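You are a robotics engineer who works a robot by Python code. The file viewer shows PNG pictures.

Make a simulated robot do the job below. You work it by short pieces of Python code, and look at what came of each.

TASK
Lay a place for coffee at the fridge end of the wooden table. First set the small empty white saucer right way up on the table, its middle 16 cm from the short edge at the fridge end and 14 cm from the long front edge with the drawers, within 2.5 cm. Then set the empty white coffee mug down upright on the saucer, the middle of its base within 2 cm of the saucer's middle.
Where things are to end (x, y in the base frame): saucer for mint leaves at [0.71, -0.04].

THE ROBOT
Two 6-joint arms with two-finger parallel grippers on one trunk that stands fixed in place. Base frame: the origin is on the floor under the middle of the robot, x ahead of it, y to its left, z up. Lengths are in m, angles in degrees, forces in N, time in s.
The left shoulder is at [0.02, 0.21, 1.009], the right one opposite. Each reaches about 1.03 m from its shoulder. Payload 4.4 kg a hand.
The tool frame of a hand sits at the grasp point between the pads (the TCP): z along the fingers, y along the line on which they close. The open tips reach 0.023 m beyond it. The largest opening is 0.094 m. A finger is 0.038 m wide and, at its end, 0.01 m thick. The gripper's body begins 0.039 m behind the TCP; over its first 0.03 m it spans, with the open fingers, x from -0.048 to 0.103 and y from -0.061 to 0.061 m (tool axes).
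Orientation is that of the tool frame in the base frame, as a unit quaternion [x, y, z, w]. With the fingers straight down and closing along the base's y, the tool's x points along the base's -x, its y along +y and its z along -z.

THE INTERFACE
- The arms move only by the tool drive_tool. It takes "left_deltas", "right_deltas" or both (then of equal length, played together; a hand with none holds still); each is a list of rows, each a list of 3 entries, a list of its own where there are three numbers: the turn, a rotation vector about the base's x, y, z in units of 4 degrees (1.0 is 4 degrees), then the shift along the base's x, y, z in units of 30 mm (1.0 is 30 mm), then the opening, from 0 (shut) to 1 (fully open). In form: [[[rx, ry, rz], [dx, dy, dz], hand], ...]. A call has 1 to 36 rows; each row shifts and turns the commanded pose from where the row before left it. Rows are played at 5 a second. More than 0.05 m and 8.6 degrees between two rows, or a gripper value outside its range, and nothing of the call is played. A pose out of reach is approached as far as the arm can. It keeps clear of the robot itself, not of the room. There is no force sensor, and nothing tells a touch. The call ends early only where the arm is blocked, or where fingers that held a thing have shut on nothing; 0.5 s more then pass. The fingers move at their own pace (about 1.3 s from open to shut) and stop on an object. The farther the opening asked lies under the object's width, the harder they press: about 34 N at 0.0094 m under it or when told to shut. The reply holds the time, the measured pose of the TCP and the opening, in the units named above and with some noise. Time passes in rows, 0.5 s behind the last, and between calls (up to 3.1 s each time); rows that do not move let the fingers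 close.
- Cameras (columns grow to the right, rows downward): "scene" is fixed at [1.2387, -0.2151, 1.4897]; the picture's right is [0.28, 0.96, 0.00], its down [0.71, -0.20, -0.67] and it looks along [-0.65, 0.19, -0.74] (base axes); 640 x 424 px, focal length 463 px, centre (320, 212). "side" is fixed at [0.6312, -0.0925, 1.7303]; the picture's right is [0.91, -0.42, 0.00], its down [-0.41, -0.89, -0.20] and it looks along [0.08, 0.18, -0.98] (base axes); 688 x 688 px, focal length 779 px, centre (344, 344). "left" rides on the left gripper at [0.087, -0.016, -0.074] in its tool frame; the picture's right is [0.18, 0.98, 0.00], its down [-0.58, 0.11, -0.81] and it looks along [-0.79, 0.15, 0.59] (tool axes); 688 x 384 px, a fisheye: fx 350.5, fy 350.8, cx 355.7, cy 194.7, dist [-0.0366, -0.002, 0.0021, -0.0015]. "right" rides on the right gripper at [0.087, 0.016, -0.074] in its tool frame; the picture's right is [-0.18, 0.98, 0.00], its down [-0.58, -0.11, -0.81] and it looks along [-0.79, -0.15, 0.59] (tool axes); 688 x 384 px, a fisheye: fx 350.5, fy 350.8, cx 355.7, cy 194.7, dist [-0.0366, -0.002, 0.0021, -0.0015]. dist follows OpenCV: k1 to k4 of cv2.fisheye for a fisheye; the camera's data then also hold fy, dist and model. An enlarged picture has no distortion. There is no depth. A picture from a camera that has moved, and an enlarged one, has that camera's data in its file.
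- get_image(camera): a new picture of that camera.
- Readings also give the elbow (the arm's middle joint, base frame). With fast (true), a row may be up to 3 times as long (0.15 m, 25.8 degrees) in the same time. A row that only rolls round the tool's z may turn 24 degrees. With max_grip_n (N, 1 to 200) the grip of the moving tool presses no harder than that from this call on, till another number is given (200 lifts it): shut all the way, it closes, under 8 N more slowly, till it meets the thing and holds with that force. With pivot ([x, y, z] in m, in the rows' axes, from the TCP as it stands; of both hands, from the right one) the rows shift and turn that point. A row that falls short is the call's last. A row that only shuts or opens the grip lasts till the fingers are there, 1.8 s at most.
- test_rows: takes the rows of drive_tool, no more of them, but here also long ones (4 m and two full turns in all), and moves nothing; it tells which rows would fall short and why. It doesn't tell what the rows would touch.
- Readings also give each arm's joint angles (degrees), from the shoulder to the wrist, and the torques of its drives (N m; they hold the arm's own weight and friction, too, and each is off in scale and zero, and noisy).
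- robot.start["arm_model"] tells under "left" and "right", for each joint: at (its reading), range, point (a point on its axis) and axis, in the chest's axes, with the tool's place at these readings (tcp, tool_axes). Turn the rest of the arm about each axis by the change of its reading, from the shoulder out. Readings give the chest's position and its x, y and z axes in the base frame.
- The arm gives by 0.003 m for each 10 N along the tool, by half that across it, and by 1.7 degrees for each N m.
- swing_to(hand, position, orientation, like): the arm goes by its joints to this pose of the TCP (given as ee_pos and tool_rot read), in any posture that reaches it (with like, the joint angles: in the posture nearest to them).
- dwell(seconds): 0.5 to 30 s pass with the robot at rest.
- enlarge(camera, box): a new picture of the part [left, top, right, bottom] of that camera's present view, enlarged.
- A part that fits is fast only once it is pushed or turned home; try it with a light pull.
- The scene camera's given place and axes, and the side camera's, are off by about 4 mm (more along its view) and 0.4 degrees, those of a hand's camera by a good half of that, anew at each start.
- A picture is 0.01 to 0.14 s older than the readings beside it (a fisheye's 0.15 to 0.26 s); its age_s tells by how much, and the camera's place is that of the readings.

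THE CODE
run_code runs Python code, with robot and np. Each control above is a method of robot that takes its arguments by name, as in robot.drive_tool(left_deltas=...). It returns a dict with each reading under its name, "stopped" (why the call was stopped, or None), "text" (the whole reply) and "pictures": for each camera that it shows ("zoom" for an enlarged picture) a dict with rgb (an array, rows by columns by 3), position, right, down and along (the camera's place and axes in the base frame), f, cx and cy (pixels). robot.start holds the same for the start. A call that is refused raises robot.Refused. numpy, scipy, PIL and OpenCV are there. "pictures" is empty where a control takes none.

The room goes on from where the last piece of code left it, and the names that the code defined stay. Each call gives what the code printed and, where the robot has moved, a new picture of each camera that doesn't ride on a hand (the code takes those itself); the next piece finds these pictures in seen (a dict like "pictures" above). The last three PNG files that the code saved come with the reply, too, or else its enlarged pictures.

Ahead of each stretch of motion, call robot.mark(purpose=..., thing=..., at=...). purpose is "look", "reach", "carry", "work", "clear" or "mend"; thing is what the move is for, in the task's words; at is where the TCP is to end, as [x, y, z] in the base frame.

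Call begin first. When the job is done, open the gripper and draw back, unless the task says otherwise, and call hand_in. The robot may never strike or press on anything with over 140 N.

Request:
begin()

```text
The code runs in /workdir/runs/start0.
t: 0.0
left_ee_pos: [0.6538, 0.2382, 1.0891]
left_tool_rot: [0.0, 1.0, 0.0, 0.0]
left_grip_width: 0.0938
left_joint angles: [-11.3, 31.5, 0.0, 88.4, -21.6, 65.8, 21.2]
left_joint torques: [-10.84, -26.47, 1.23, -9.55, -0.87, 0.0, -0.19]
left_elbow: [0.2906, 0.2883, 1.3821]
right_ee_pos: [0.5386, -0.2922, 1.0542]
right_tool_rot: [0.001, 1.0, 0.0, 0.001]
right_grip_width: 0.0942
right_joint angles: [-7.0, 19.0, 0.0, 112.3, -24.8, 53.9, 22.7]
right_joint torques: [-7.59, -20.95, 0.95, -9.41, -1.01, -0.16, -0.03]
right_elbow: [0.2097, -0.3342, 1.4195]
chest position: [0.0007, -0.0005, 1.0081]
chest axes: [[1.0, 0.0, 0.0], [0.0, 1.0, 0.0], [0.0, 0.0, 1.0]]
at 0 s; pictures: scene, side
```

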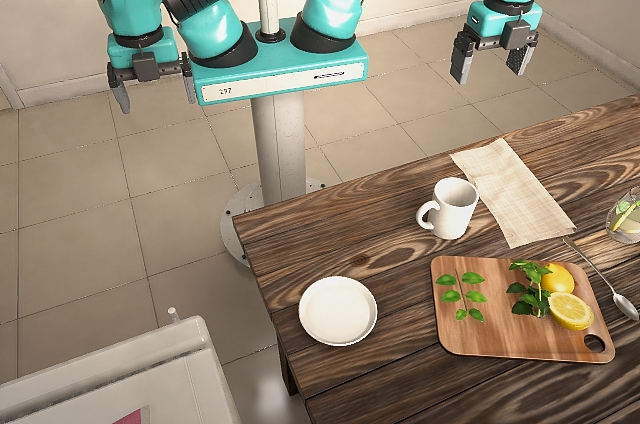

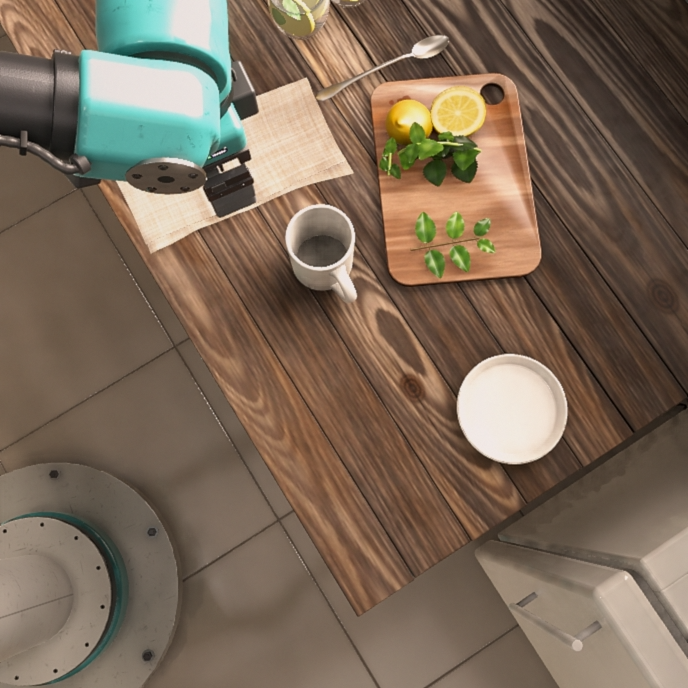

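```python
import json
def short(d,depth=0):
    for k,v in d.items():
        if isinstance(v,dict):
            print(' '*depth+k); short(v,depth+2)
        elif isinstance(v,np.ndarray) and v.size>30: print(' '*depth+k, v.shape)
        else: print(' '*depth+k, v)
short(robot.start)
```

```text
stopped None
text t: 0.0
left_ee_pos: [0.6538, 0.2382, 1.0891]
left_tool_rot: [0.0, 1.0, 0.0, 0.0]
left_grip_width: 0.0938
left_joint angles: [-11.3, 31.5, 0.0, 88.4, -21.6, 65.8, 21.2]
left_joint torques: [-10.84, -26.47, 1.23, -9.55, -0.87, 0.0, -0.19]
left_elbow: [0.2906, 0.2883, 1.3821]
right_ee_pos: [0.5386, -0.2922, 1.0542]
right_tool_rot: [0.001, 1.0, 0.0, 0.001]
right_grip_width: 0.0942
right_joint angles: [-7.0, 19.0, 0.0, 112.3, -24.8, 53.9, 22.7]
right_joint torques: [-7.59, -20.95, 0.95, -9.41, -1.01, -0.16, -0.03]
right_elbow: [0.2097, -0.3342, 1.4195]
chest position: [0.0007, -0.0005, 1.0081]
chest axes: [[1.0, 0.0, 0.0], [0.0, 1.0, 0.0], [0.0, 0.0, 1.0]]
t 0.0
left_ee_pos [0.6538, 0.2382, 1.0891]
left_tool_rot [0.0, 1.0, 0.0, 0.0]
left_grip_width 0.0938
left_joint angles [-11.3, 31.5, 0.0, 88.4, -21.6, 65.8, 21.2]
left_joint torques [-10.84, -26.47, 1.23, -9.55, -0.87, 0.0, -0.19]
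left_elbow [0.2906, 0.2883, 1.3821]
right_ee_pos [0.5386, -0.2922, 1.0542]
right_tool_rot [0.001, 1.0, 0.0, 0.001]
right_grip_width 0.0942
right_joint angles [-7.0, 19.0, 0.0, 112.3, -24.8, 53.9, 22.7]
right_joint torques [-7.59, -20.95, 0.95, -9.41, -1.01, -0.16, -0.03]
right_elbow [0.2097, -0.3342, 1.4195]
chest position [0.0007, -0.0005, 1.0081]
chest axes [[1.0, 0.0, 0.0], [0.0, 1.0, 0.0], [0.0, 0.0, 1.0]]
pictures
  scene
    position [ 1.2387 -0.2151  1.4897]
    right [0.2762 0.9611 0.    ]
    down [ 0.7116 -0.2045 -0.6722]
    along [-0.646   0.1857 -0.7404]
    f 462.7
    cx 320.0
    cy 212.0
    age_s 0.092
    rgb (424, 640, 3)
  right
    position [ 0.4528 -0.2748  1.1263]
    right [0.1832 0.983  0.002 ]
    down [ 0.5803 -0.1097  0.8069]
    along [ 0.7936 -0.1468 -0.5906]
    f 350.5
    cx 355.7
    cy 194.7
    fy 350.8
    dist [-0.0366 -0.002   0.0021 -0.0015]
    model fisheye
    age_s 0.165
    rgb (384, 688, 3)
  left
    position [0.5672 0.2233 1.1633]
    right [-1.852e-01  9.827e-01  2.000e-04]
    down [0.5808 0.1094 0.8066]
    along [ 0.7926  0.1495 -0.5911]
    f 350.5
    cx 355.7
    cy 194.7
    fy 350.8
    dist [-0.0366 -0.002   0.0021 -0.0015]
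    model fisheye
    age_s 0.223
    rgb (384, 688, 3)
  side
    position [ 0.6312 -0.0925  1.7303]
    right [ 0.9092 -0.4163  0.    ]
    down [-0.4077 -0.8904 -0.2024]
    along [ 0.0843  0.184  -0.9793]
    f 779.3
    cx 344.0
    cy 344.0
    age_s 0.116
    rgb (688, 688, 3)
arm_model
  left
    at [-11.29, 31.47, 0.0, 88.39, -21.61, 65.81, 21.19]
    range [[-129.0, 129.0], [-84.0, 118.0], [0.0, 0.0], [2.0, 147.0], [-164.0, 164.0], [-115.0, 115.0], [-172.0, 172.0]]
    point [[0.02, 0.1484, -0.1677], [0.02, 0.2096, 0.0], [0.0918, 0.2372, 0.1173], [0.2937, 0.2877, 0.3733], [0.4145, 0.2571, 0.3595], [0.6543, 0.2397, 0.2564], [0.6543, 0.2397, 0.1864]]
    axis [[0.0, 0.3429, 0.9394], [0.1957, 0.9212, -0.3363], [0.0, 0.0, 0.0], [0.1957, 0.9212, -0.3363], [-0.8505, 0.3301, 0.4095], [0.3618, 0.9323, -0.0003], [-0.0003, 0.0004, 1.0]]
    slides [False, False, False, False, False, False, False]
    tcp [0.6543, 0.2397, 0.0794]
    tool_axes [[-1.0, 0.0004, -0.0003], [0.0004, 1.0, -0.0004], [0.0003, -0.0004, -1.0]]
  right
    at [-7.03, 19.0, 0.0, 112.31, -24.83, 53.94, 22.71]
    range [[-129.0, 129.0], [-84.0, 118.0], [0.0, 0.0], [2.0, 147.0], [-164.0, 164.0], [-115.0, 115.0], [-172.0, 172.0]]
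    point [[0.02, -0.1484, -0.1677], [0.02, -0.2096, 0.0], [0.0653, -0.2499, 0.1265], [0.2096, -0.3347, 0.4108], [0.3248, -0.3051, 0.3711], [0.5398, -0.2915, 0.2228], [0.5398, -0.2914, 0.1528]]
    axis [[0.0, 0.3429, -0.9394], [-0.1223, 0.9323, 0.3403], [0.0, 0.0, 0.0], [-0.1223, 0.9323, 0.3403], [0.7455, 0.3127, -0.5887], [-0.3862, 0.9224, 0.0009], [-0.0003, 0.0008, -1.0]]
    slides [False, False, False, False, False, False, False]
    tcp [0.5398, -0.2913, 0.0458]
    tool_axes [[-1.0, -0.0001, 0.0003], [-0.0001, 1.0, 0.0008], [-0.0003, 0.0008, -1.0]]
at 0 s; pictures: none, as the robot has not moved
```

```python
from PIL import Image
import cv2
P=robot.start['pictures']
Image.fromarray(np.vstack([P['left']['rgb'],P['right']['rgb']])).save('hands.png')
Z={}
Z['side_saucer']=robot.enlarge(camera='side',box=[442,339,582,479])['pictures']['zoom']
Z['scene_saucer']=robot.enlarge(camera='scene',box=[280,265,400,355])['pictures']['zoom']
for k in ['side_saucer','scene_saucer']:
    Image.fromarray(Z[k]['rgb']).save(k+'.png'); short(Z[k])
```

```text
position [ 0.6312 -0.0925  1.7303]
right [ 0.9092 -0.4163  0.    ]
down [-0.4077 -0.8904 -0.2024]
along [ 0.0843  0.184  -0.9793]
f 3829.7
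cx -481.6
cy 24.6
age_s 0.116
rgb (688, 688, 3)
position [ 1.2387 -0.2151  1.4897]
right [0.2762 0.9611 0.    ]
down [ 0.7116 -0.2045 -0.6722]
along [-0.646   0.1857 -0.7404]
f 2180.0
cx 225.8
cy -249.7
age_s 0.092
rgb (424, 640, 3)
at 0 s; pictures: hands.png, side_saucer.png, scene_saucer.png
```

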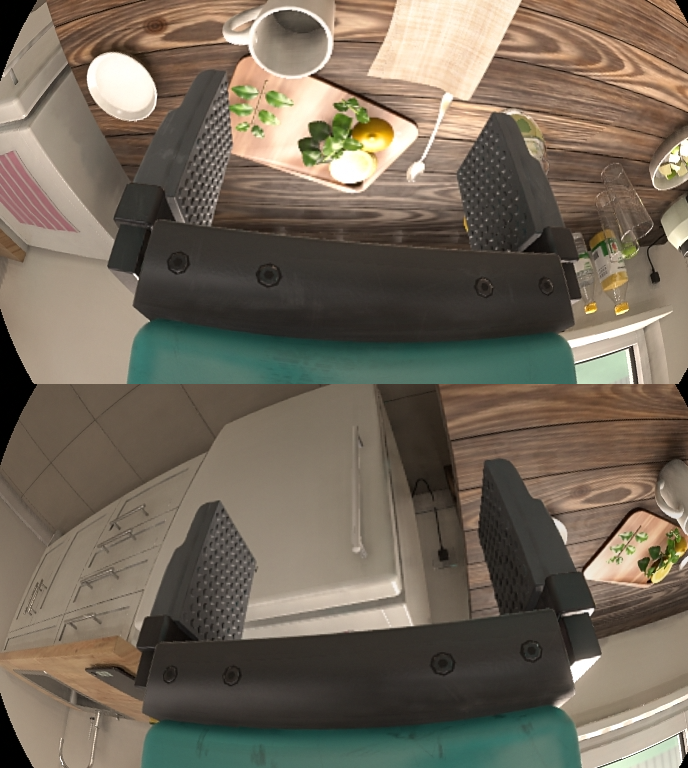

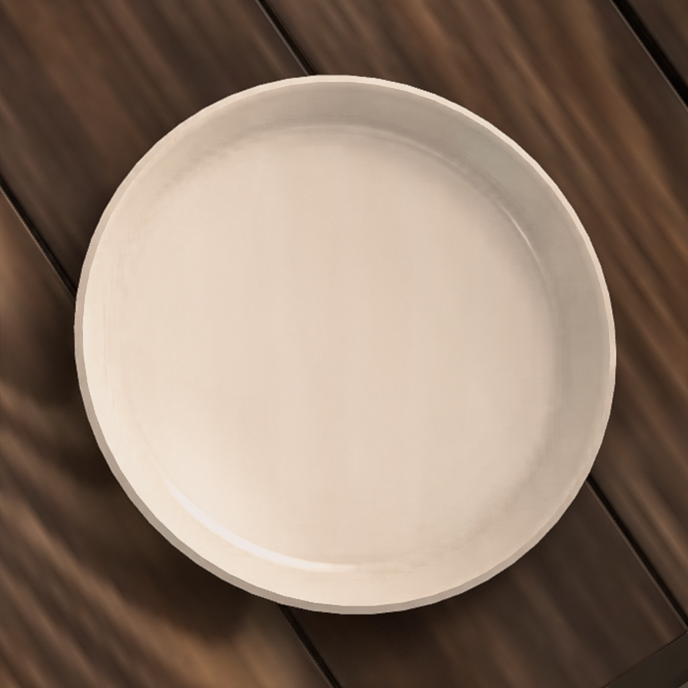

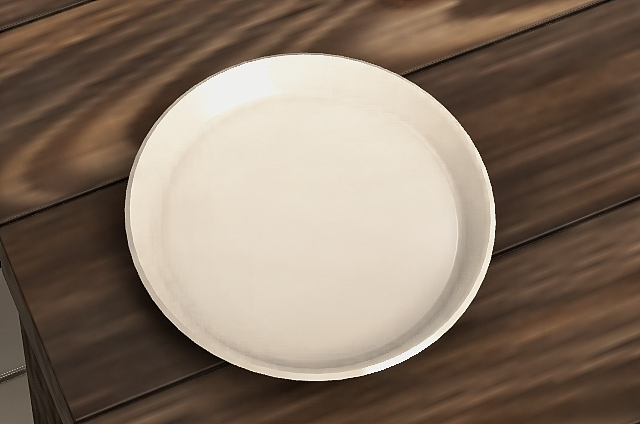

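```python
Z['side_mug']=robot.enlarge(camera='side',box=[262,192,382,312])['pictures']['zoom']
Z['scene_mug']=robot.enlarge(camera='scene',box=[390,168,510,248])['pictures']['zoom']
Z['side_corner']=robot.enlarge(camera='side',box=[300,470,500,670])['pictures']['zoom']
Z['scene_corner']=robot.enlarge(camera='scene',box=[200,190,350,290])['pictures']['zoom']
for k in ['side_mug','scene_mug']:
    Image.fromarray(Z[k]['rgb']).save(k+'.png')
a=Z['side_corner']['rgb'];b=Z['scene_corner']['rgb']
c=np.zeros((688,688+b.shape[1],3),np.uint8);c[:,:688]=a;c[:b.shape[0],688:]=b
Image.fromarray(c).save('corner.png')
```

```text
at 0 s; pictures: side_mug.png, scene_mug.png, corner.png
```

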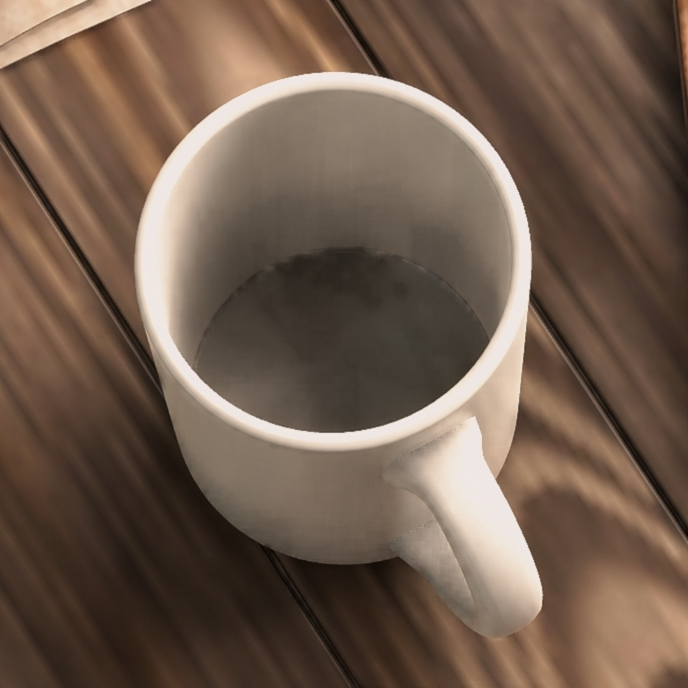

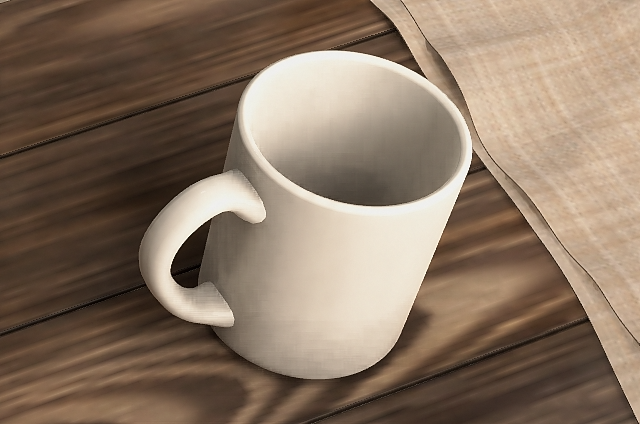

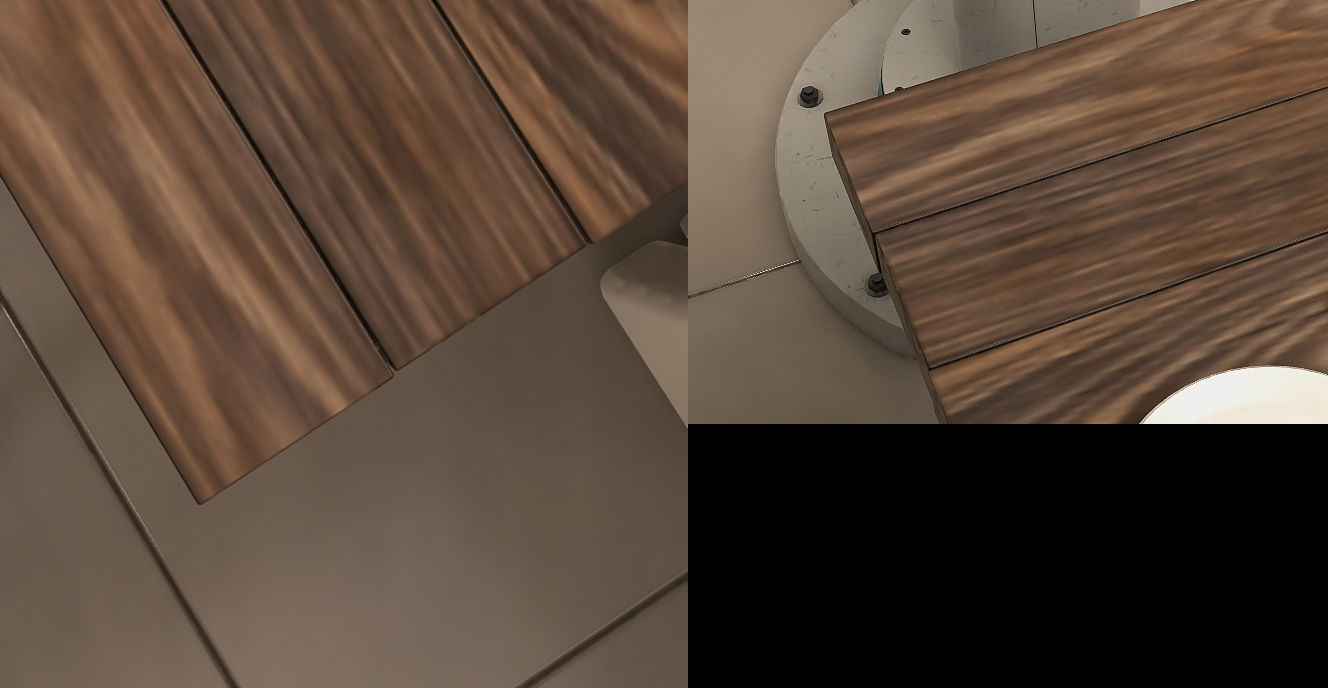

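```python
from scipy.optimize import least_squares
from scipy.spatial.transform import Rotation as R
def axes(c): return np.array([c['right'],c['down'],c['along']],float)
def ray(c,u,v):
    if c.get('model')=='fisheye':
        K=np.array([[c['f'],0,c['cx']],[0,c['fy'],c['cy']],[0,0,1.]])
        p=cv2.fisheye.undistortPoints(np.array([[[u,v]]],float),K,np.array(c['dist'],float))[0,0]
        d=np.array([p[0],p[1],1])
    else: d=np.array([(u-c['cx'])/c['f'],(v-c['cy'])/c['f'],1])
    d=d@axes(c); return np.array(c['position'],float),d/np.linalg.norm(d)
def proj(c,X):
    X=np.atleast_2d(X); q=(X-np.array(c['position']))@axes(c).T
    if c.get('model')=='fisheye':
        r=np.hypot(q[:,0],q[:,1]); th=np.arctan2(r,q[:,2]); k=c['dist']
        td=th*(1+k[0]*th**2+k[1]*th**4+k[2]*th**6+k[3]*th**8)
        return np.c_[c['cx']+c['f']*td*q[:,0]/r,c['cy']+c['fy']*td*q[:,1]/r]
    return np.c_[c['cx']+c['f']*q[:,0]/q[:,2],c['cy']+c['f']*q[:,1]/q[:,2]]
def onz(c,u,v,z):
    o,d=ray(c,u,v); return o+d*(z-o[2])/d[2]
def tri(*obs):
    A=np.zeros((3,3));b=np.zeros(3);rs=[ray(*o) for o in obs]
    for o,d in rs:
        M=np.eye(3)-np.outer(d,d);A+=M;b+=M@o
    X=np.linalg.solve(A,b)
    return X.round(4),[round(float(np.linalg.norm(np.cross(X-o,d))),4) for o,d in rs]
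print(tri((Z['side_corner'],200,504),(Z['scene_corner'],825-688,114)))
print(tri((Z['side_corner'],394,373),(Z['scene_corner'],875-688,233)))
print(tri((Z['side_corner'],590,243),(Z['scene_corner'],929-688,369)))
def contour(img,seed,thr):
    g=img.min(axis=2); m=(g>thr).astype(np.uint8)
    m=cv2.morphologyEx(m,cv2.MORPH_OPEN,np.ones((5,5),np.uint8))
    n,l=cv2.connectedComponents(m); m=(l==l[seed[1],seed[0]]).astype(np.uint8)
    cs,_=cv2.findContours(m,cv2.RETR_EXTERNAL,cv2.CHAIN_APPROX_NONE)
    return max(cs,key=len)[:,0,:].astype(float)+0.5
cs1=contour(Z['side_saucer']['rgb'],(344,344),115);cs2=contour(Z['scene_saucer']['rgb'],(320,212),135)
def fitc(obs,x0):
    rs=[[ray(c,*p) for p in pts] for c,pts in obs]
    O=np.array([o for r in rs for o,d in r]);D=np.array([d for r in rs for o,d in r])
    def f(x):
        X=O+D*((x[2]-O[:,2])/D[:,2])[:,None]
        return np.hypot(X[:,0]-x[0],X[:,1]-x[1])-x[3]
    s=least_squares(f,x0,loss='soft_l1',f_scale=0.0005); return s.x.round(4),np.std(s.fun).round(5)
print('saucer rim',fitc([(Z['side_saucer'],cs1[::10]),(Z['scene_saucer'],cs2[::6])],[.85,-.06,.78,.07]))
mug_side=[(335,72),(135,262),(531,255),(333,450),(195,125),(470,122),(190,392),(478,385)]
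mug_scene=[(330,51),(238,118),(472,148),(378,215),(260,72),(430,80),(280,185),(450,188)]
print('mug rim',fitc([(Z['side_mug'],mug_side),(Z['scene_mug'],mug_scene)],[.7,.18,.85,.04]))
```

```text
(array([ 0.5937, -0.2139,  0.7919]), [0.0008, 0.0008])
(array([ 0.6708, -0.2031,  0.7909]), [0.0009, 0.0009])
(array([ 0.7498, -0.193 ,  0.7903]), [0.0013, 0.0013])
saucer rim (array([ 0.8608, -0.074 ,  0.8035,  0.0657]), np.float64(0.00062))
mug rim (array([0.7313, 0.192 , 0.8822, 0.0397]), np.float64(0.00043))
at 0 s; pictures: none, as the robot has not moved
```

```python
Z['left_saucer']=robot.enlarge(camera='left',box=[50,42,200,130])['pictures']['zoom']
Z['left_mug']=robot.enlarge(camera='left',box=[200,0,360,90])['pictures']['zoom']
Z['right_tab']=robot.enlarge(camera='right',box=[430,0,688,210])['pictures']['zoom']
for k in ['left_saucer','left_mug','right_tab']:
    Image.fromarray(Z[k]['rgb']).save(k+'.png'); short(Z[k])
```

```text
position [0.5672 0.2233 1.1633]
right [-1.852e-01  9.827e-01  2.000e-04]
down [0.5808 0.1094 0.8066]
along [ 0.7926  0.1495 -0.5911]
f 722.6
cx 1039.7
cy 676.2
age_s 0.223
rgb (688, 688, 3)
position [0.5672 0.2233 1.1633]
right [-1.852e-01  9.827e-01  2.000e-04]
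down [0.5808 0.1094 0.8066]
along [ 0.7926  0.1495 -0.5911]
f 1212.5
cx 671.1
cy 950.3
age_s 0.223
rgb (688, 688, 3)
position [ 0.4528 -0.2748  1.1263]
right [0.1832 0.983  0.002 ]
down [ 0.5803 -0.1097  0.8069]
along [ 0.7936 -0.1468 -0.5906]
f 310.8
cx 21.4
cy 666.4
age_s 0.165
rgb (688, 688, 3)
at 0 s; pictures: left_saucer.png, left_mug.png, right_tab.png
```

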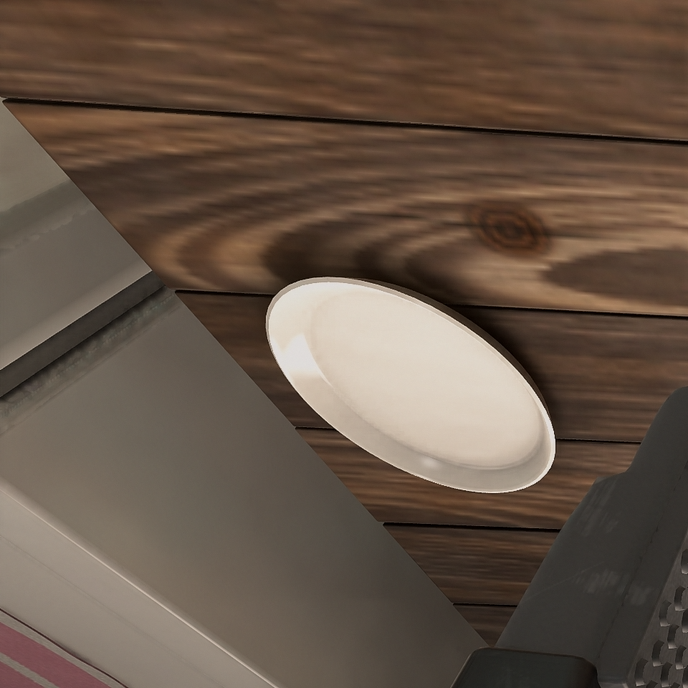

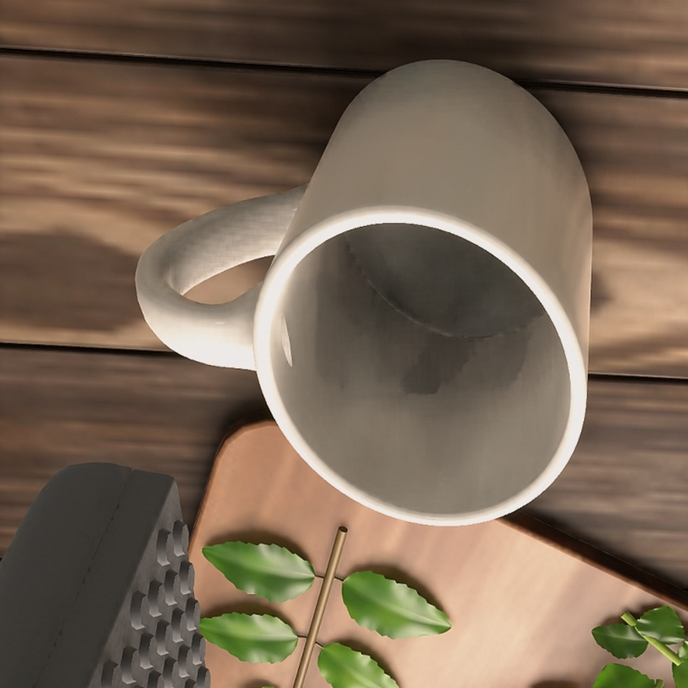

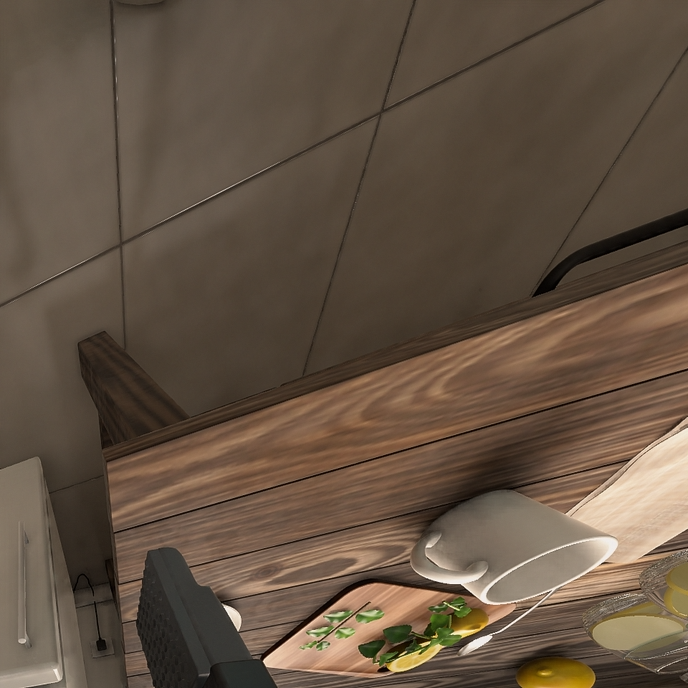

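```python
print('fridge corner',tri((P['side'],481,548),(P['scene'],198,319)))
Z['side_tab']=robot.enlarge(camera='side',box=[200,200,640,640])['pictures']['zoom']
Z['scene_tab']=robot.enlarge(camera='scene',box=[215,160,575,400])['pictures']['zoom']
Z['left_tab']=robot.enlarge(camera='left',box=[60,0,420,130])['pictures']['zoom']
Z['right_tab2']=robot.enlarge(camera='right',box=[440,0,640,150])['pictures']['zoom']
x0,y0,res=0.52,-0.25,0.0005
def ortho(c,z,nx=960,ny=1100):
    xs=x0+res*np.arange(nx);ys=y0+res*np.arange(ny)
    X,Y=np.meshgrid(xs,ys,indexing='ij')
    uv=proj(c,np.c_[X.ravel(),Y.ravel(),np.full(X.size,z)]).astype(np.float32)-0.5
    return cv2.remap(c['rgb'],uv[:,0].reshape(nx,ny),uv[:,1].reshape(nx,ny),cv2.INTER_CUBIC)
O={k:ortho(Z[k],0.79) for k in ['side_tab','scene_tab','left_tab','right_tab2','left_saucer']}
im=np.vstack([np.hstack([O['side_tab'],O['scene_tab']]),np.hstack([O['left_tab'],O['right_tab2']])])
Image.fromarray(im).resize((1430,1248)).save('ortho.png')
```

```text
fridge corner (array([ 0.7669, -0.2627,  0.7221]), [0.0505, 0.0505])
at 0 s; pictures: ortho.png
```

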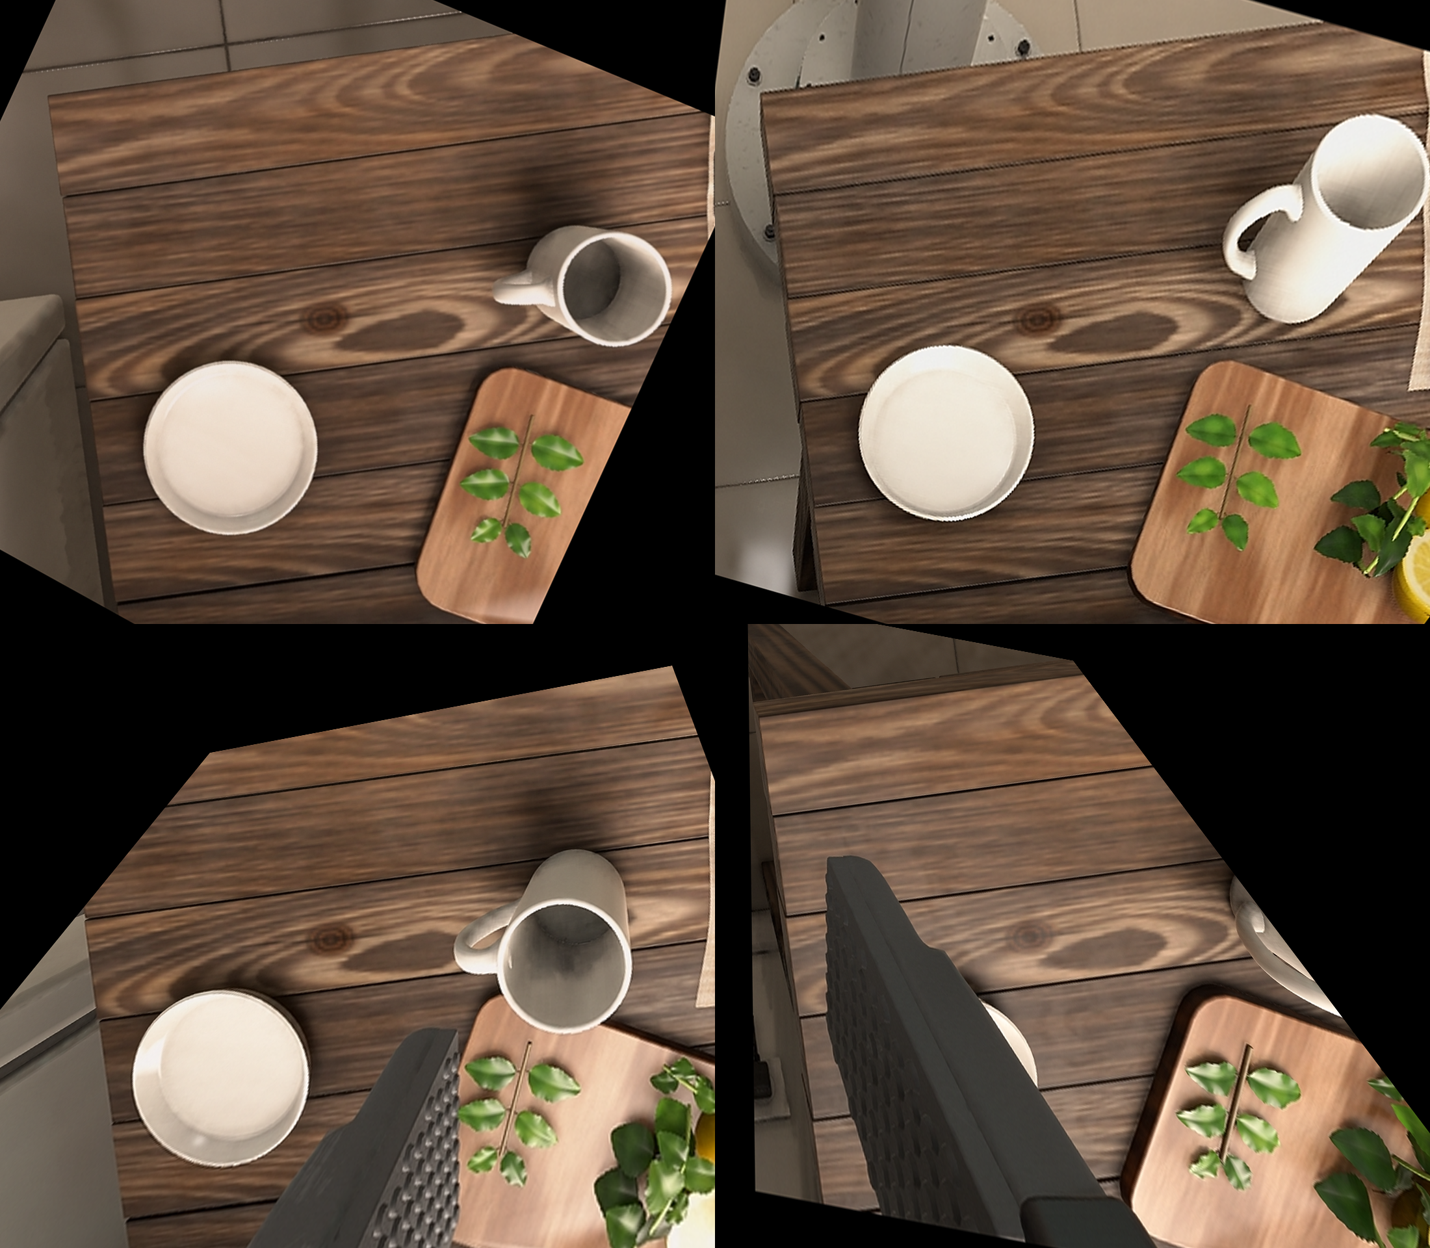

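```python
def hp(img):
    g=np.log(img.astype(np.float32).mean(axis=2)+8)
    return cv2.GaussianBlur(g,(0,0),1.5)-cv2.GaussianBlur(g,(0,0),10)
def woodmask(img):
    f=cv2.GaussianBlur(img,(0,0),2).astype(np.float32)
    m=(f[...,0]>f[...,2]*1.22)&(img.max(axis=2)>0)&(f.min(axis=2)<150)
    xs=x0+res*np.arange(img.shape[0]);ys=y0+res*np.arange(img.shape[1]);X,Y=np.meshgrid(xs,ys,indexing='ij')
    a=(X-.5937)*.991+(Y+.2139)*.132;b=-(X-.5937)*.132+(Y+.2139)*.991
    m&=(a>0.006)&(b>0.008)&~((X>0.785)&(Y>0.06))&(np.hypot(X-.86,Y+.075)>.08)&(np.hypot(X-.73,Y-.19)>.06)
    return m
def match(ka,kb,h=36,s=22,step=40,thr=0.75):
    A,B=hp(O[ka]),hp(O[kb]);ma,mb=woodmask(O[ka]),woodmask(O[kb]);out=[]
    for i in range(h+s,A.shape[0]-h-s,step):
        for j in range(h+s,A.shape[1]-h-s,step):
            if ma[i-h:i+h,j-h:j+h].mean()<0.985 or mb[i-h-8:i+h+8,j-h-8:j+h+8].mean()<0.97: continue
            r=cv2.matchTemplate(B[i-h-s:i+h+s,j-h-s:j+h+s],A[i-h:i+h,j-h:j+h],cv2.TM_CCOEFF_NORMED)
            a,b=np.unravel_index(r.argmax(),r.shape)
            if r.max()<thr or min(a,b)<3 or max(a,b)>2*s-3: continue
            da=0.5*(r[a-1,b]-r[a+1,b])/(r[a-1,b]-2*r[a,b]+r[a+1,b]);db=0.5*(r[a,b-1]-r[a,b+1])/(r[a,b-1]-2*r[a,b]+r[a,b+1])
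            Xa=np.array([x0+res*i,y0+res*j,.79]);Xb=Xa+np.array([a+da-s,b+db-s,0])*res
            out.append((ka,proj(Z[ka],Xa)[0],kb,proj(Z[kb],Xb)[0],Xb-Xa))
    print(ka,kb,len(out),np.median([o[4] for o in out],axis=0).round(4) if out else '')
    return out
M=[]
for a,b in [('side_tab','scene_tab'),('side_tab','left_tab'),('side_tab','right_tab2'),('left_tab','right_tab2'),('left_tab','scene_tab')]: M+=match(a,b)
cs3=contour(Z['left_saucer']['rgb'],(410,380),115)
mug_left=[(398,206),(254,330),(588,395),(450,526),(300,237),(520,257),(305,462),(555,480)]
def camof(k): return k.split('_')[0]
def corr(c,p):
    c=dict(c);Rm=R.from_rotvec(p[3:]).as_matrix()
    c['position']=np.array(c['position'])+p[:3]
    for n in ['right','down','along']: c[n]=Rm@np.array(c[n])
    return c
def rays(k,pts): return np.array([ray(Z[k],*p)[1] for p in pts])
def BA(M,circs,cams,sig,xc):
    groups={}
    for m in M: groups.setdefault((m[0],m[2]),[]).append(m)
    G=[(a,rays(a,[m[1] for m in ms]),b,rays(b,[m[3] for m in ms])) for (a,b),ms in groups.items()]
    C=[[(k,rays(k,pts)) for k,pts in c] for c in circs]
    n=len(cams)
    def hit(k,D,x,z):
        p=x[6*cams.index(camof(k)):][:6];o=np.array(Z[k]['position'])+p[:3];D=R.from_rotvec(p[3:]).apply(D)
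        return (o+D*((z-o[2])/D[:,2])[:,None])[:,:2]
    def f(x):
        r=[x[:6*n]/np.concatenate([[s[0]]*3+[np.radians(s[1])]*3 for s in sig])]
        for a,Da,b,Db in G: r.append(((hit(a,Da,x,x[6*n])-hit(b,Db,x,x[6*n]))/[0.0004,0.001]).ravel())
        for i,c in enumerate(C):
            q=x[6*n+1+4*i:][:4]
            for k,D in c: r.append((np.linalg.norm(hit(k,D,x,q[2])-q[:2],axis=1)-q[3])/0.0006)
        return np.concatenate(r)
    s=least_squares(f,np.r_[np.zeros(6*n),.79,np.ravel(xc)],loss='soft_l1',x_scale=0.001,f_scale=2)
    sd=np.sqrt(np.diag(np.linalg.inv(s.jac.T@s.jac)))
    for i,c in enumerate(cams): print(c,(s.x[6*i:6*i+3]*1000).round(1),np.degrees(s.x[6*i+3:6*i+6]).round(2))
    print('table',s.x[6*n].round(4),sd[6*n].round(4));print(s.x[6*n+1:].reshape(-1,4).round(4),sd[6*n+1:].round(4),'rms',np.std(s.fun))
    return {c:s.x[6*i:6*i+6] for i,c in enumerate(cams)},s.x[6*n],s.x[6*n+1:].reshape(-1,4)
circs=[[('side_saucer',cs1[::60]),('scene_saucer',cs2[::40]),('left_saucer',cs3[::30])],[('side_mug',mug_side),('scene_mug',mug_scene),('left_mug',mug_left)]]
CO,zt,CC=BA(M,circs,['side','scene','left','right'],[(.004,.3),(.004,.3),(.002,.18),(.002,.18)],[[.86,-.074,.805,.066],[.73,.19,.88,.04]])
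```

```text
side_tab scene_tab 161 [ 0.     -0.0009  0.    ]
side_tab left_tab 115 [-0.0018  0.0046  0.    ]
side_tab right_tab2 82 [-0.0034 -0.0068  0.    ]
left_tab right_tab2 24 [-0.002  -0.0086  0.    ]
left_tab scene_tab 101 [ 0.002  -0.0051  0.    ]
side [ 0.5 -3.7 -5.2] [ 0.26  0.   -0.14]
scene [-7.5  1.1 -5.9] [ 0.19 -0.36  0.09]
left [ 1.2 -1.7  0.3] [ 0.02 -0.04 -0.1 ]
right [0.1 2.5 2.3] [ 0.03  0.06 -0.08]
table 0.7864 0.0025
[[ 0.8607 -0.0733  0.8019  0.0652]
 [ 0.7321  0.1911  0.8803  0.0395]] [0.002  0.0016 0.0024 0.0003 0.0017 0.0018 0.0022 0.0002] rms 1.0982695162392742
at 0 s; pictures: none, as the robot has not moved
```

```python
def C(k): return corr(Z[k],CO[camof(k)])
print('floor',fitc([(C('side_saucer'),[(350,127),(450,157),(520,225),(558,340),(545,430),(250,142),(170,195)]),(C('scene_saucer'),[(320,97),(165,220),(458,230),(320,362),(230,112),(410,125)]),(C('left_saucer'),[(312,325),(340,395),(420,452),(500,469),(540,450)])],[.86,-.07,.79,.05]))
Z['left_s2']=robot.enlarge(camera='left',box=[82,48,162,124])['pictures']['zoom']
Image.fromarray(Z['left_s2']['rgb']).save('a.png')
print('fridge door corner',tri((P['side'],625,573),(P['scene'],200,319)),'handle',tri((P['side'],577,645),(P['scene'],172,310)))
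Z['scene_lh']=robot.enlarge(camera='scene',box=[430,0,570,92])['pictures']['zoom']
Z['scene_rh']=robot.enlarge(camera='scene',box=[70,10,240,122])['pictures']['zoom']
Image.fromarray(np.vstack([Z['scene_lh']['rgb'],Z['scene_rh']['rgb']])).save('b.png')
print('handle tip',tri((C('side_mug'),520,605),(C('scene_mug'),150,255),(C('left_mug'),145,290)))
```

```text
floor (array([ 0.8617, -0.0723,  0.7932,  0.0534]), np.float64(0.00085))
fridge door corner (array([ 0.8681, -0.2835,  0.8873]), [0.0061, 0.0061]) handle (array([ 0.8009, -0.3373,  0.8268]), [0.0017, 0.0017])
handle tip (array([0.7399, 0.1179, 0.8464]), [0.001, 0.0009, 0.0001])
at 0 s; pictures: a.png, b.png
```

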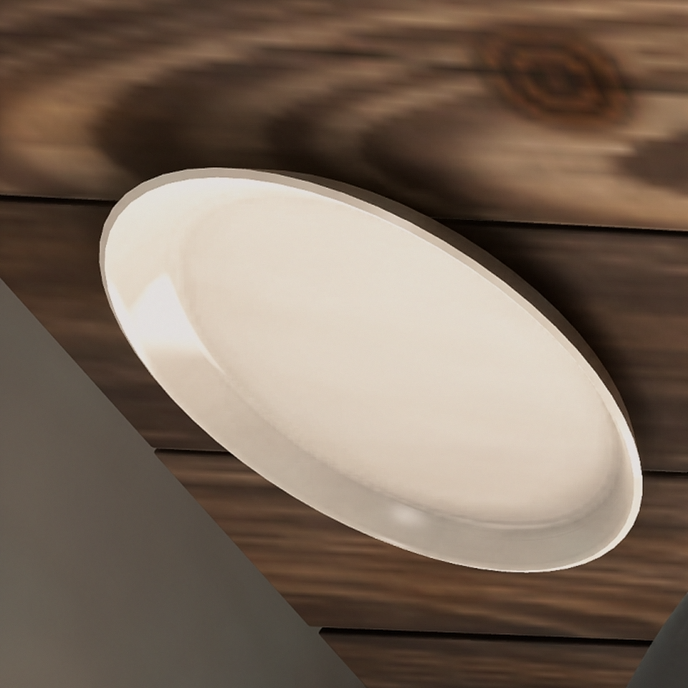

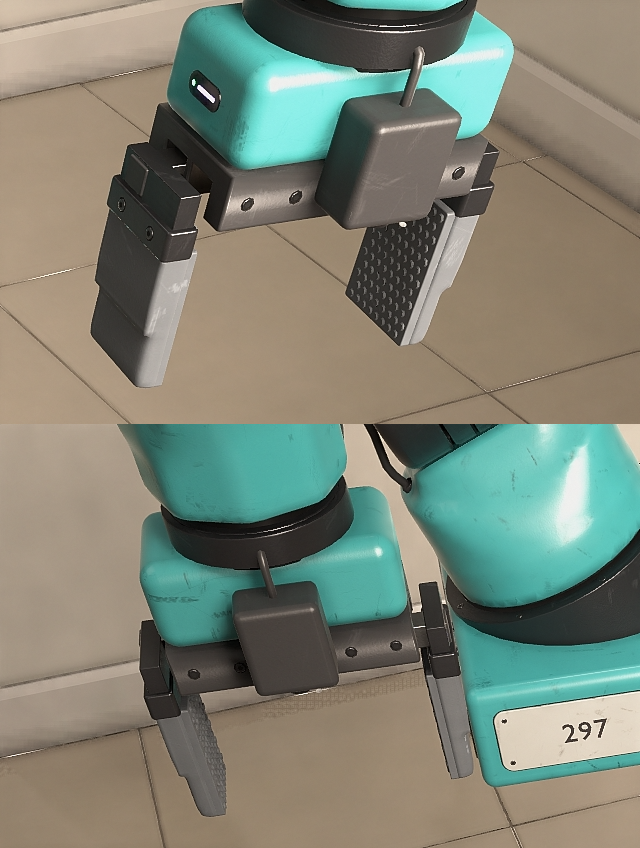

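```python
AM=robot.start['arm_model'];chest=np.array([0,0,1.009])
def fk(h,q,allp=False):
    m=AM[h];T=np.eye(4);pts=[]
    for i in range(7):
        a=np.array(m['axis'][i]);p=np.array(m['point'][i]);pts.append(T[:3,:3]@p+T[:3,3]+chest)
        if np.linalg.norm(a)<.5: continue
        Rm=R.from_rotvec(a/np.linalg.norm(a)*np.radians(q[i]-m['at'][i])).as_matrix()
        A=np.eye(4);A[:3,:3]=Rm;A[:3,3]=p-Rm@p;T=T@A
    pos=T[:3,:3]@np.array(m['tcp'])+T[:3,3]+chest;Rt=R.from_matrix(T[:3,:3]@np.array(m['tool_axes']).T)
    return (pos,Rt,np.array(pts)) if allp else (pos,Rt)
def ik(h,pos,Rt,q0):
    idx=[0,1,3,4,5,6]
    def f(x):
        q=np.zeros(7);q[idx]=x;p,r=fk(h,q);return np.r_[p-pos,0.3*(r*Rt.inv()).as_rotvec()]
    s=least_squares(f,np.array(q0)[idx]);q=np.zeros(7);q[idx]=s.x;return q,np.linalg.norm(s.fun)
Rdown=R.from_quat([0,1,0,0])
def Rt(yaw,tilt): return R.from_euler('z',yaw,degrees=True)*R.from_euler('x',tilt,degrees=True)*Rdown
def track(h,q,wps,n=12):
    p0,r0=fk(h,q);out=[]
    for p1,r1 in wps:
        dv=(r1*r0.inv()).as_rotvec();mx=0;mn=999
        for t in np.linspace(0,1,n+1)[1:]:
            qn,e=ik(h,p0+(np.array(p1)-p0)*t,R.from_rotvec(dv*t)*r0,q);mx=max(mx,abs(qn-q).max());q=qn;mn=min(mn,abs(q[5]))
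        print('   ',q.round(0),'err',round(e,4),'maxstep',round(mx,1),'minpitch',round(mn));p0,r0=np.array(p1),r1;out.append(q)
    return out
S0=CC[0,:2];G=np.array([0.711,-0.038])
for yaw in [0,-15,-30,-45,-60,-90]:
    r=Rt(yaw,35);u=np.array([-np.sin(np.radians(yaw)),np.cos(np.radians(yaw))])
    g=np.r_[S0-u*0.072,0.814];pl=np.r_[G-u*.072,.814]
    print(yaw,r.apply([0,0,1]).round(2))
    qs=track('right',np.array(robot.start['right_joint angles']),[(g+[0,0,.05],r),(g,r),(pl,r)])
    print('    wrist',fk('right',qs[1],True)[2][3:6].round(3).tolist())
a=Z['left_s2']['rgb'].astype(float);Image.fromarray((255*np.clip(a/140,0,1)**0.6).astype(np.uint8)).save('a.png')
Z['side_fr']=robot.enlarge(camera='side',box=[440,390,688,688])['pictures']['zoom'];Image.fromarray(Z['side_fr']['rgb']).save('b.png')
Z['right_fr']=robot.enlarge(camera='right',box=[300,130,480,250])['pictures']['zoom'];Image.fromarray(Z['right_fr']['rgb']).save('c.png')
```

```text
0 [ 0.    0.57 -0.82]
    [-2. 81.  0. 16. 15. 83.  0.] err 0.0 maxstep 23.0 minpitch 52
    [-1. 86.  0. 11. 15. 83. -1.] err 0.0 maxstep 1.1 minpitch 82
    [ -4.  58.   0.  78.  21.  45. -11.] err 0.0 maxstep 17.2 minpitch 45
    wrist [[0.489, -0.198, 1.004], [0.612, -0.205, 1.029], [0.861, -0.247, 0.959]]
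-15 [ 0.15  0.55 -0.82]
    [-3. 67.  0. 47. 16. 57.  8.] err 0.0 maxstep 8.8 minpitch 49
    [-2. 71.  0. 46. 17. 55.  6.] err 0.0 maxstep 0.3 minpitch 55
    [-4. 55.  0. 87. 26. 31. -4.] err 0.0 maxstep 4.9 minpitch 31
    wrist [[0.475, -0.238, 1.121], [0.599, -0.228, 1.105], [0.816, -0.241, 0.959]]
-30 [ 0.29  0.5  -0.82]
    [-4. 61.  0. 62. 15. 40. 21.] err 0.0 maxstep 5.9 minpitch 40
    [-3. 65.  0. 61. 16. 37. 18.] err 0.0 maxstep 0.3 minpitch 37
    [-6. 52.  0. 95. 31. 17.  5.] err 0.0 maxstep 3.6 minpitch 17
    wrist [[0.46, -0.244, 1.168], [0.58, -0.226, 1.135], [0.774, -0.224, 0.959]]
-45 [ 0.41  0.41 -0.82]
    [-7. 57.  0. 74.  7. 24. 41.] err 0.0 maxstep 4.4 minpitch 24
    [-5. 61.  0. 73. 10. 21. 37.] err 0.0 maxstep 0.3 minpitch 21
    [ -9.  51.   0. 101.  32.   4.  18.] err 0.0 maxstep 4.8 minpitch 4
    wrist [[0.449, -0.237, 1.199], [0.561, -0.209, 1.151], [0.738, -0.196, 0.959]]
-60 [ 0.5   0.29 -0.82]
    [ -8.  55.   0.  90. -40.   8. 101.] err 0.0 maxstep 20.7 minpitch 8
    [   1.   59.    0.   92. -124.    0.  178.] err 0.0 maxstep 14.2 minpitch 0
    [   1.   51.    0.  112. -179.   12.  233.] err 0.0 maxstep 20.1 minpitch 0
    wrist [[0.44, -0.287, 1.203], [0.535, -0.26, 1.125], [0.71, -0.16, 0.959]]
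-90 [ 0.57  0.   -0.82]
    [  -9.   56.    0.   96. -105.   23.  193.] err 0.0 maxstep 23.8 minpitch 17
    [  -7.   60.    0.   95. -115.   23.  201.] err 0.0 maxstep 0.9 minpitch 23
    [ -10.   53.    0.  120. -137.   34.  229.] err 0.0 maxstep 3.3 minpitch 23
    wrist [[0.442, -0.23, 1.213], [0.529, -0.189, 1.132], [0.687, -0.073, 0.959]]
at 0 s; pictures: a.png, b.png, c.png
```

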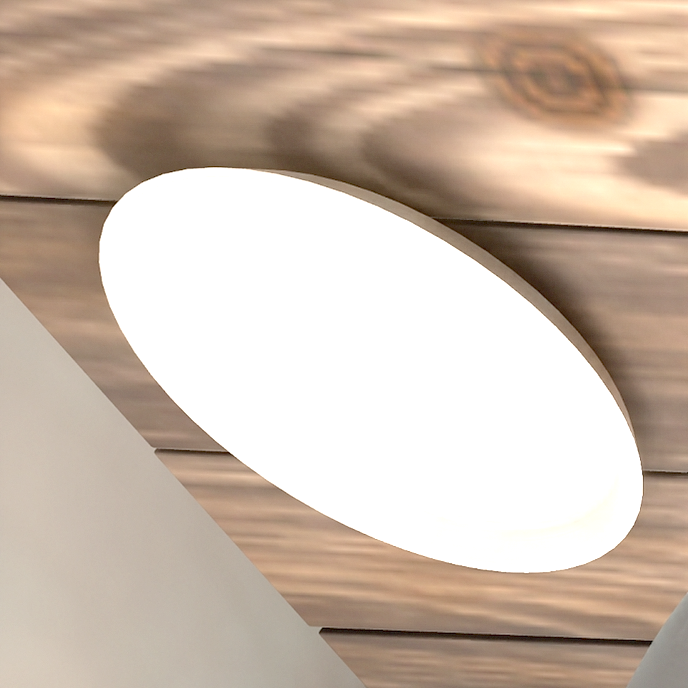

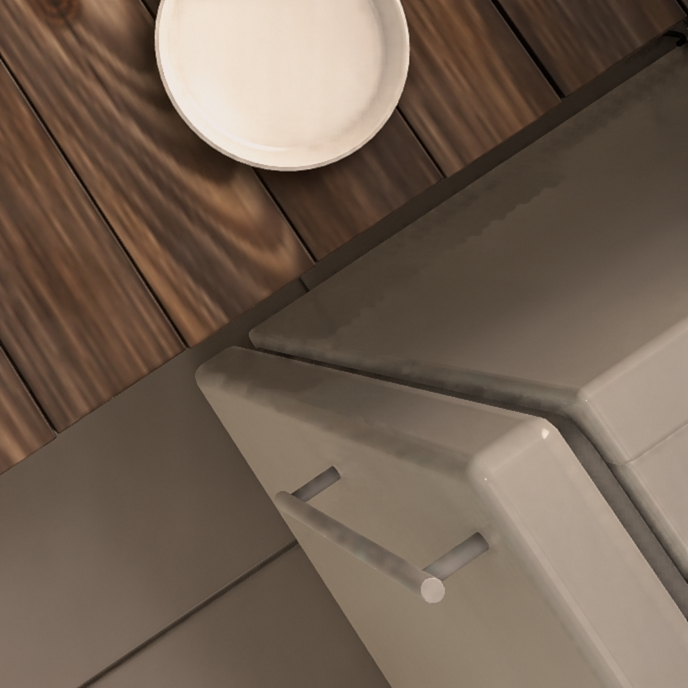

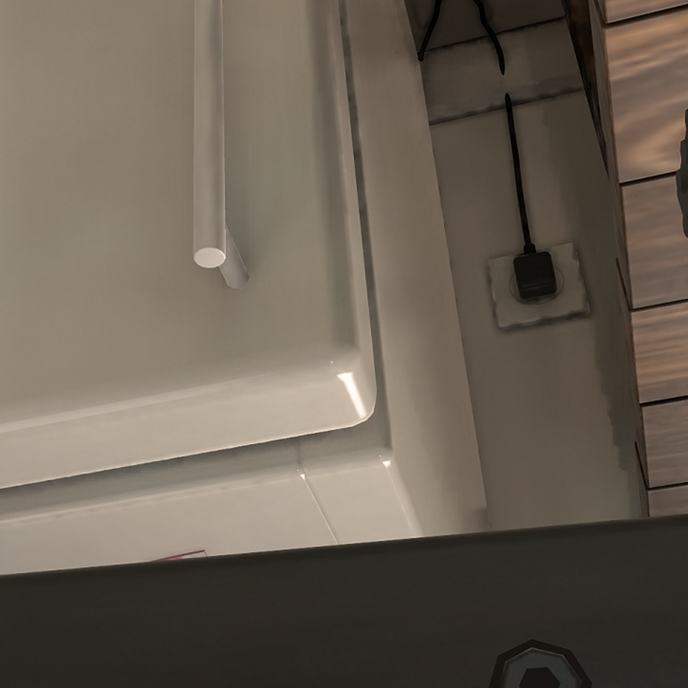

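```python
c=C('left_s2')
for z in [zt,zt+.002,zt+.004]:
    print(z.round(4),[round(float(np.linalg.norm(onz(c,*p,z)[:2]-S0)),4) for p in [(330,176),(400,200),(470,239),(530,287),(580,340),(620,400)]])
print('fridge',tri((C('side_fr'),545,425),(C('right_fr'),368,418)),tri((C('side_fr'),478,474),(C('right_fr'),350,365)),tri((C('side_fr'),432,590),(C('right_fr'),209,258)))
print('rim inner',[round(float(np.linalg.norm(onz(C('side_saucer'),*p,CC[0,2])[:2]-S0)),4) for p in [(83,330),(75,330),(350,606),(350,614),(340,82),(340,75),(610,350),(616,350)]])
r=Rt(-30,33);u=np.array([.5,.866])
g=np.r_[S0-u*0.072,0.814];pl=np.r_[G-u*.072,.814];tz=r.apply([0,0,1])
qs=track('right',np.array(robot.start['right_joint angles']),[(g-tz*.05,r),(g,r),(pl,r),(pl-tz*.05,r),(np.array([.6,-.25,.97]),Rt(-15,15))])
for yaw in [-84,-60,70,96]:
    print(yaw);rm=Rt(yaw,0)
    qs=track('left',np.array(robot.start['left_joint angles']),[([.732,.191,.93],rm),([.732,.191,.862],rm),([.711,-.038,.87],rm),([.711,-.038,.97],rm)])
```

```text
0.7864 [0.0579, 0.0575, 0.0567, 0.0554, 0.0551, 0.0563]
0.7884 [0.0593, 0.0592, 0.0586, 0.0573, 0.0568, 0.0576]
0.7904 [0.0607, 0.0609, 0.0604, 0.0592, 0.0585, 0.0589]
fridge (array([ 0.8784, -0.2866,  0.8475]), [0.0001, 0.0001]) (array([ 0.8385, -0.2911,  0.8499]), [0.001, 0.001]) (array([ 0.8003, -0.3359,  0.8221]), [0.0003, 0.0003])
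rim inner [0.0635, 0.0654, 0.0638, 0.0657, 0.0637, 0.0654, 0.0639, 0.0654]
    [-3. 60.  0. 66. 13. 39. 21.] err 0.0 maxstep 5.4 minpitch 39
    [-3. 65.  0. 61. 13. 38. 21.] err 0.0 maxstep 0.5 minpitch 38
    [-7. 52.  0. 95. 25. 17. 11.] err 0.0 maxstep 3.7 minpitch 17
    [-6. 47.  0. 99. 22. 19. 13.] err 0.0 maxstep 0.5 minpitch 17
    [ -4.  30.   0. 106.  -9.  41.  24.] err 0.0 maxstep 4.2 minpitch 20
-84
    [ -9.  50.   0.  81. -24.  56. -60.] err 0.0 maxstep 6.9 minpitch 56
    [ -7.  54.   0.  83. -27.  49. -58.] err 0.0 maxstep 0.6 minpitch 49
    [-25.  62.   0.  76. -23.  53. -43.] err 0.0 maxstep 1.5 minpitch 49
    [-27.  56.   0.  72. -20.  62. -46.] err 0.0 maxstep 0.9 minpitch 53
-60
    [ -9.  50.   0.  81. -24.  56. -36.] err 0.0 maxstep 4.9 minpitch 56
    [ -7.  54.   0.  83. -27.  49. -34.] err 0.0 maxstep 0.6 minpitch 49
    [-25.  62.   0.  76. -23.  53. -19.] err 0.0 maxstep 1.5 minpitch 49
    [-27.  56.   0.  72. -20.  62. -22.] err 0.0 maxstep 0.9 minpitch 53
70
    [ -9.  50.   0.  81. -24.  56.  94.] err 0.0 maxstep 6.1 minpitch 56
    [ -7.  54.   0.  83. -27.  49.  96.] err 0.0 maxstep 0.6 minpitch 49
    [-25.  62.   0.  76. -23.  53. 111.] err 0.0 maxstep 1.5 minpitch 49
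    [-27.  56.   0.  72. -20.  62. 108.] err 0.0 maxstep 0.9 minpitch 53
96
    [ -9.  50.   0.  81. -24.  56. 120.] err 0.0 maxstep 8.3 minpitch 56
    [ -7.  54.   0.  83. -27.  49. 122.] err 0.0 maxstep 0.6 minpitch 49
    [-25.  62.   0.  76. -23.  53. 137.] err 0.0 maxstep 1.5 minpitch 49
    [-27.  56.   0.  72. -20.  62. 134.] err 0.0 maxstep 0.9 minpitch 53
at 0 s; pictures: none, as the robot has not moved
```

```python
from math import comb
cmd={h:dict(p=np.array(robot.start[h+'_ee_pos']),r=Rdown,g=1.0) for h in ['left','right']}
def bez(ps,t):
    n=len(ps)-1;return sum(comb(n,i)*t**i*(1-t)**(n-i)*np.array(p,float) for i,p in enumerate(ps))
def seg(st,ctrl,r1=None,g1=None,n=10,rend=1.0,gspan=(0,1)):
    ps=[st['p']]+list(ctrl);r1=st['r'] if r1 is None else r1;g1=st['g'] if g1 is None else g1
    tt=np.linspace(0,1,200);pp=np.array([bez(ps,t) for t in tt]);L=np.r_[0,np.cumsum(np.linalg.norm(np.diff(pp,axis=0),axis=1))]
    dv=(r1*st['r'].inv()).as_rotvec();ss=lambda t:(lambda x:3*x*x-2*x**3)(float(np.clip(t,0,1)));out=[]
    for k in range(1,n+1):
        t=k/n;out.append(dict(p=bez(ps,np.interp(ss(t)*L[-1],L,tt)),r=R.from_rotvec(dv*ss(t/rend))*st['r'],g=st['g']+(g1-st['g'])*float(np.clip((t-gspan[0])/(gspan[1]-gspan[0]),0,1))))
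    return out
def torows(h,path):
    st=cmd[h];rows=[]
    for s in path:
        rows.append([(np.degrees((s['r']*st['r'].inv()).as_rotvec())/4).tolist(),((s['p']-st['p'])/.03).tolist(),float(np.clip(s['g'],0,1))]);st=s
    return rows
def play(h,path,**kw):
    global last
    last=robot.drive_tool(**{h+'_deltas':torows(h,path)},**kw);cmd[h]=dict(path[-1])
    print('stopped',last['stopped'],'t',last['t'],'cmd',cmd[h]['p'].round(4),'meas',last[h+'_ee_pos'],'rot err',np.degrees((R.from_quat(last[h+'_tool_rot'])*cmd[h]['r'].inv()).as_rotvec()).round(2),'w',last[h+'_grip_width'])
    print(last[h+'_joint angles'],last[h+'_joint torques']);return last
rS=Rt(-30,30);tz=rS.apply([0,0,1])
gS=np.r_[S0-u*0.070,zt+0.0275]
pre=gS-tz*0.035
path=seg(cmd['right'],[pre-tz*0.07+np.array([-.03,0,0]),pre],rS,0.28,n=15,rend=0.9,gspan=(0.1,0.85))
print(robot.test_rows(right_deltas=torows('right',path))['text'])
robot.mark(purpose='reach',thing='small white saucer',at=gS.round(4).tolist())
o=play('right',path)
print(o['pictures'].keys())
im=robot.get_image(camera='right')['pictures']['right'];Z['right2_full']=im
Image.fromarray(im['rgb']).resize((1376,768),Image.LANCZOS).save('a.png')
```

```text
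every row is in reach
stopped None t 3.5 cmd [ 0.8169 -0.1491  0.8442] meas [0.8174, -0.1482, 0.8436] rot err [ 0.11 -0.   -0.1 ] w 0.0266
[-3.9, 61.7, 0.0, 64.0, 8.5, 39.5, 25.5] [-13.3, -38.25, 0.87, -9.8, -0.58, -0.46, -0.05]
dict_keys([])
at 4 s; pictures: scene, side, a.png
```

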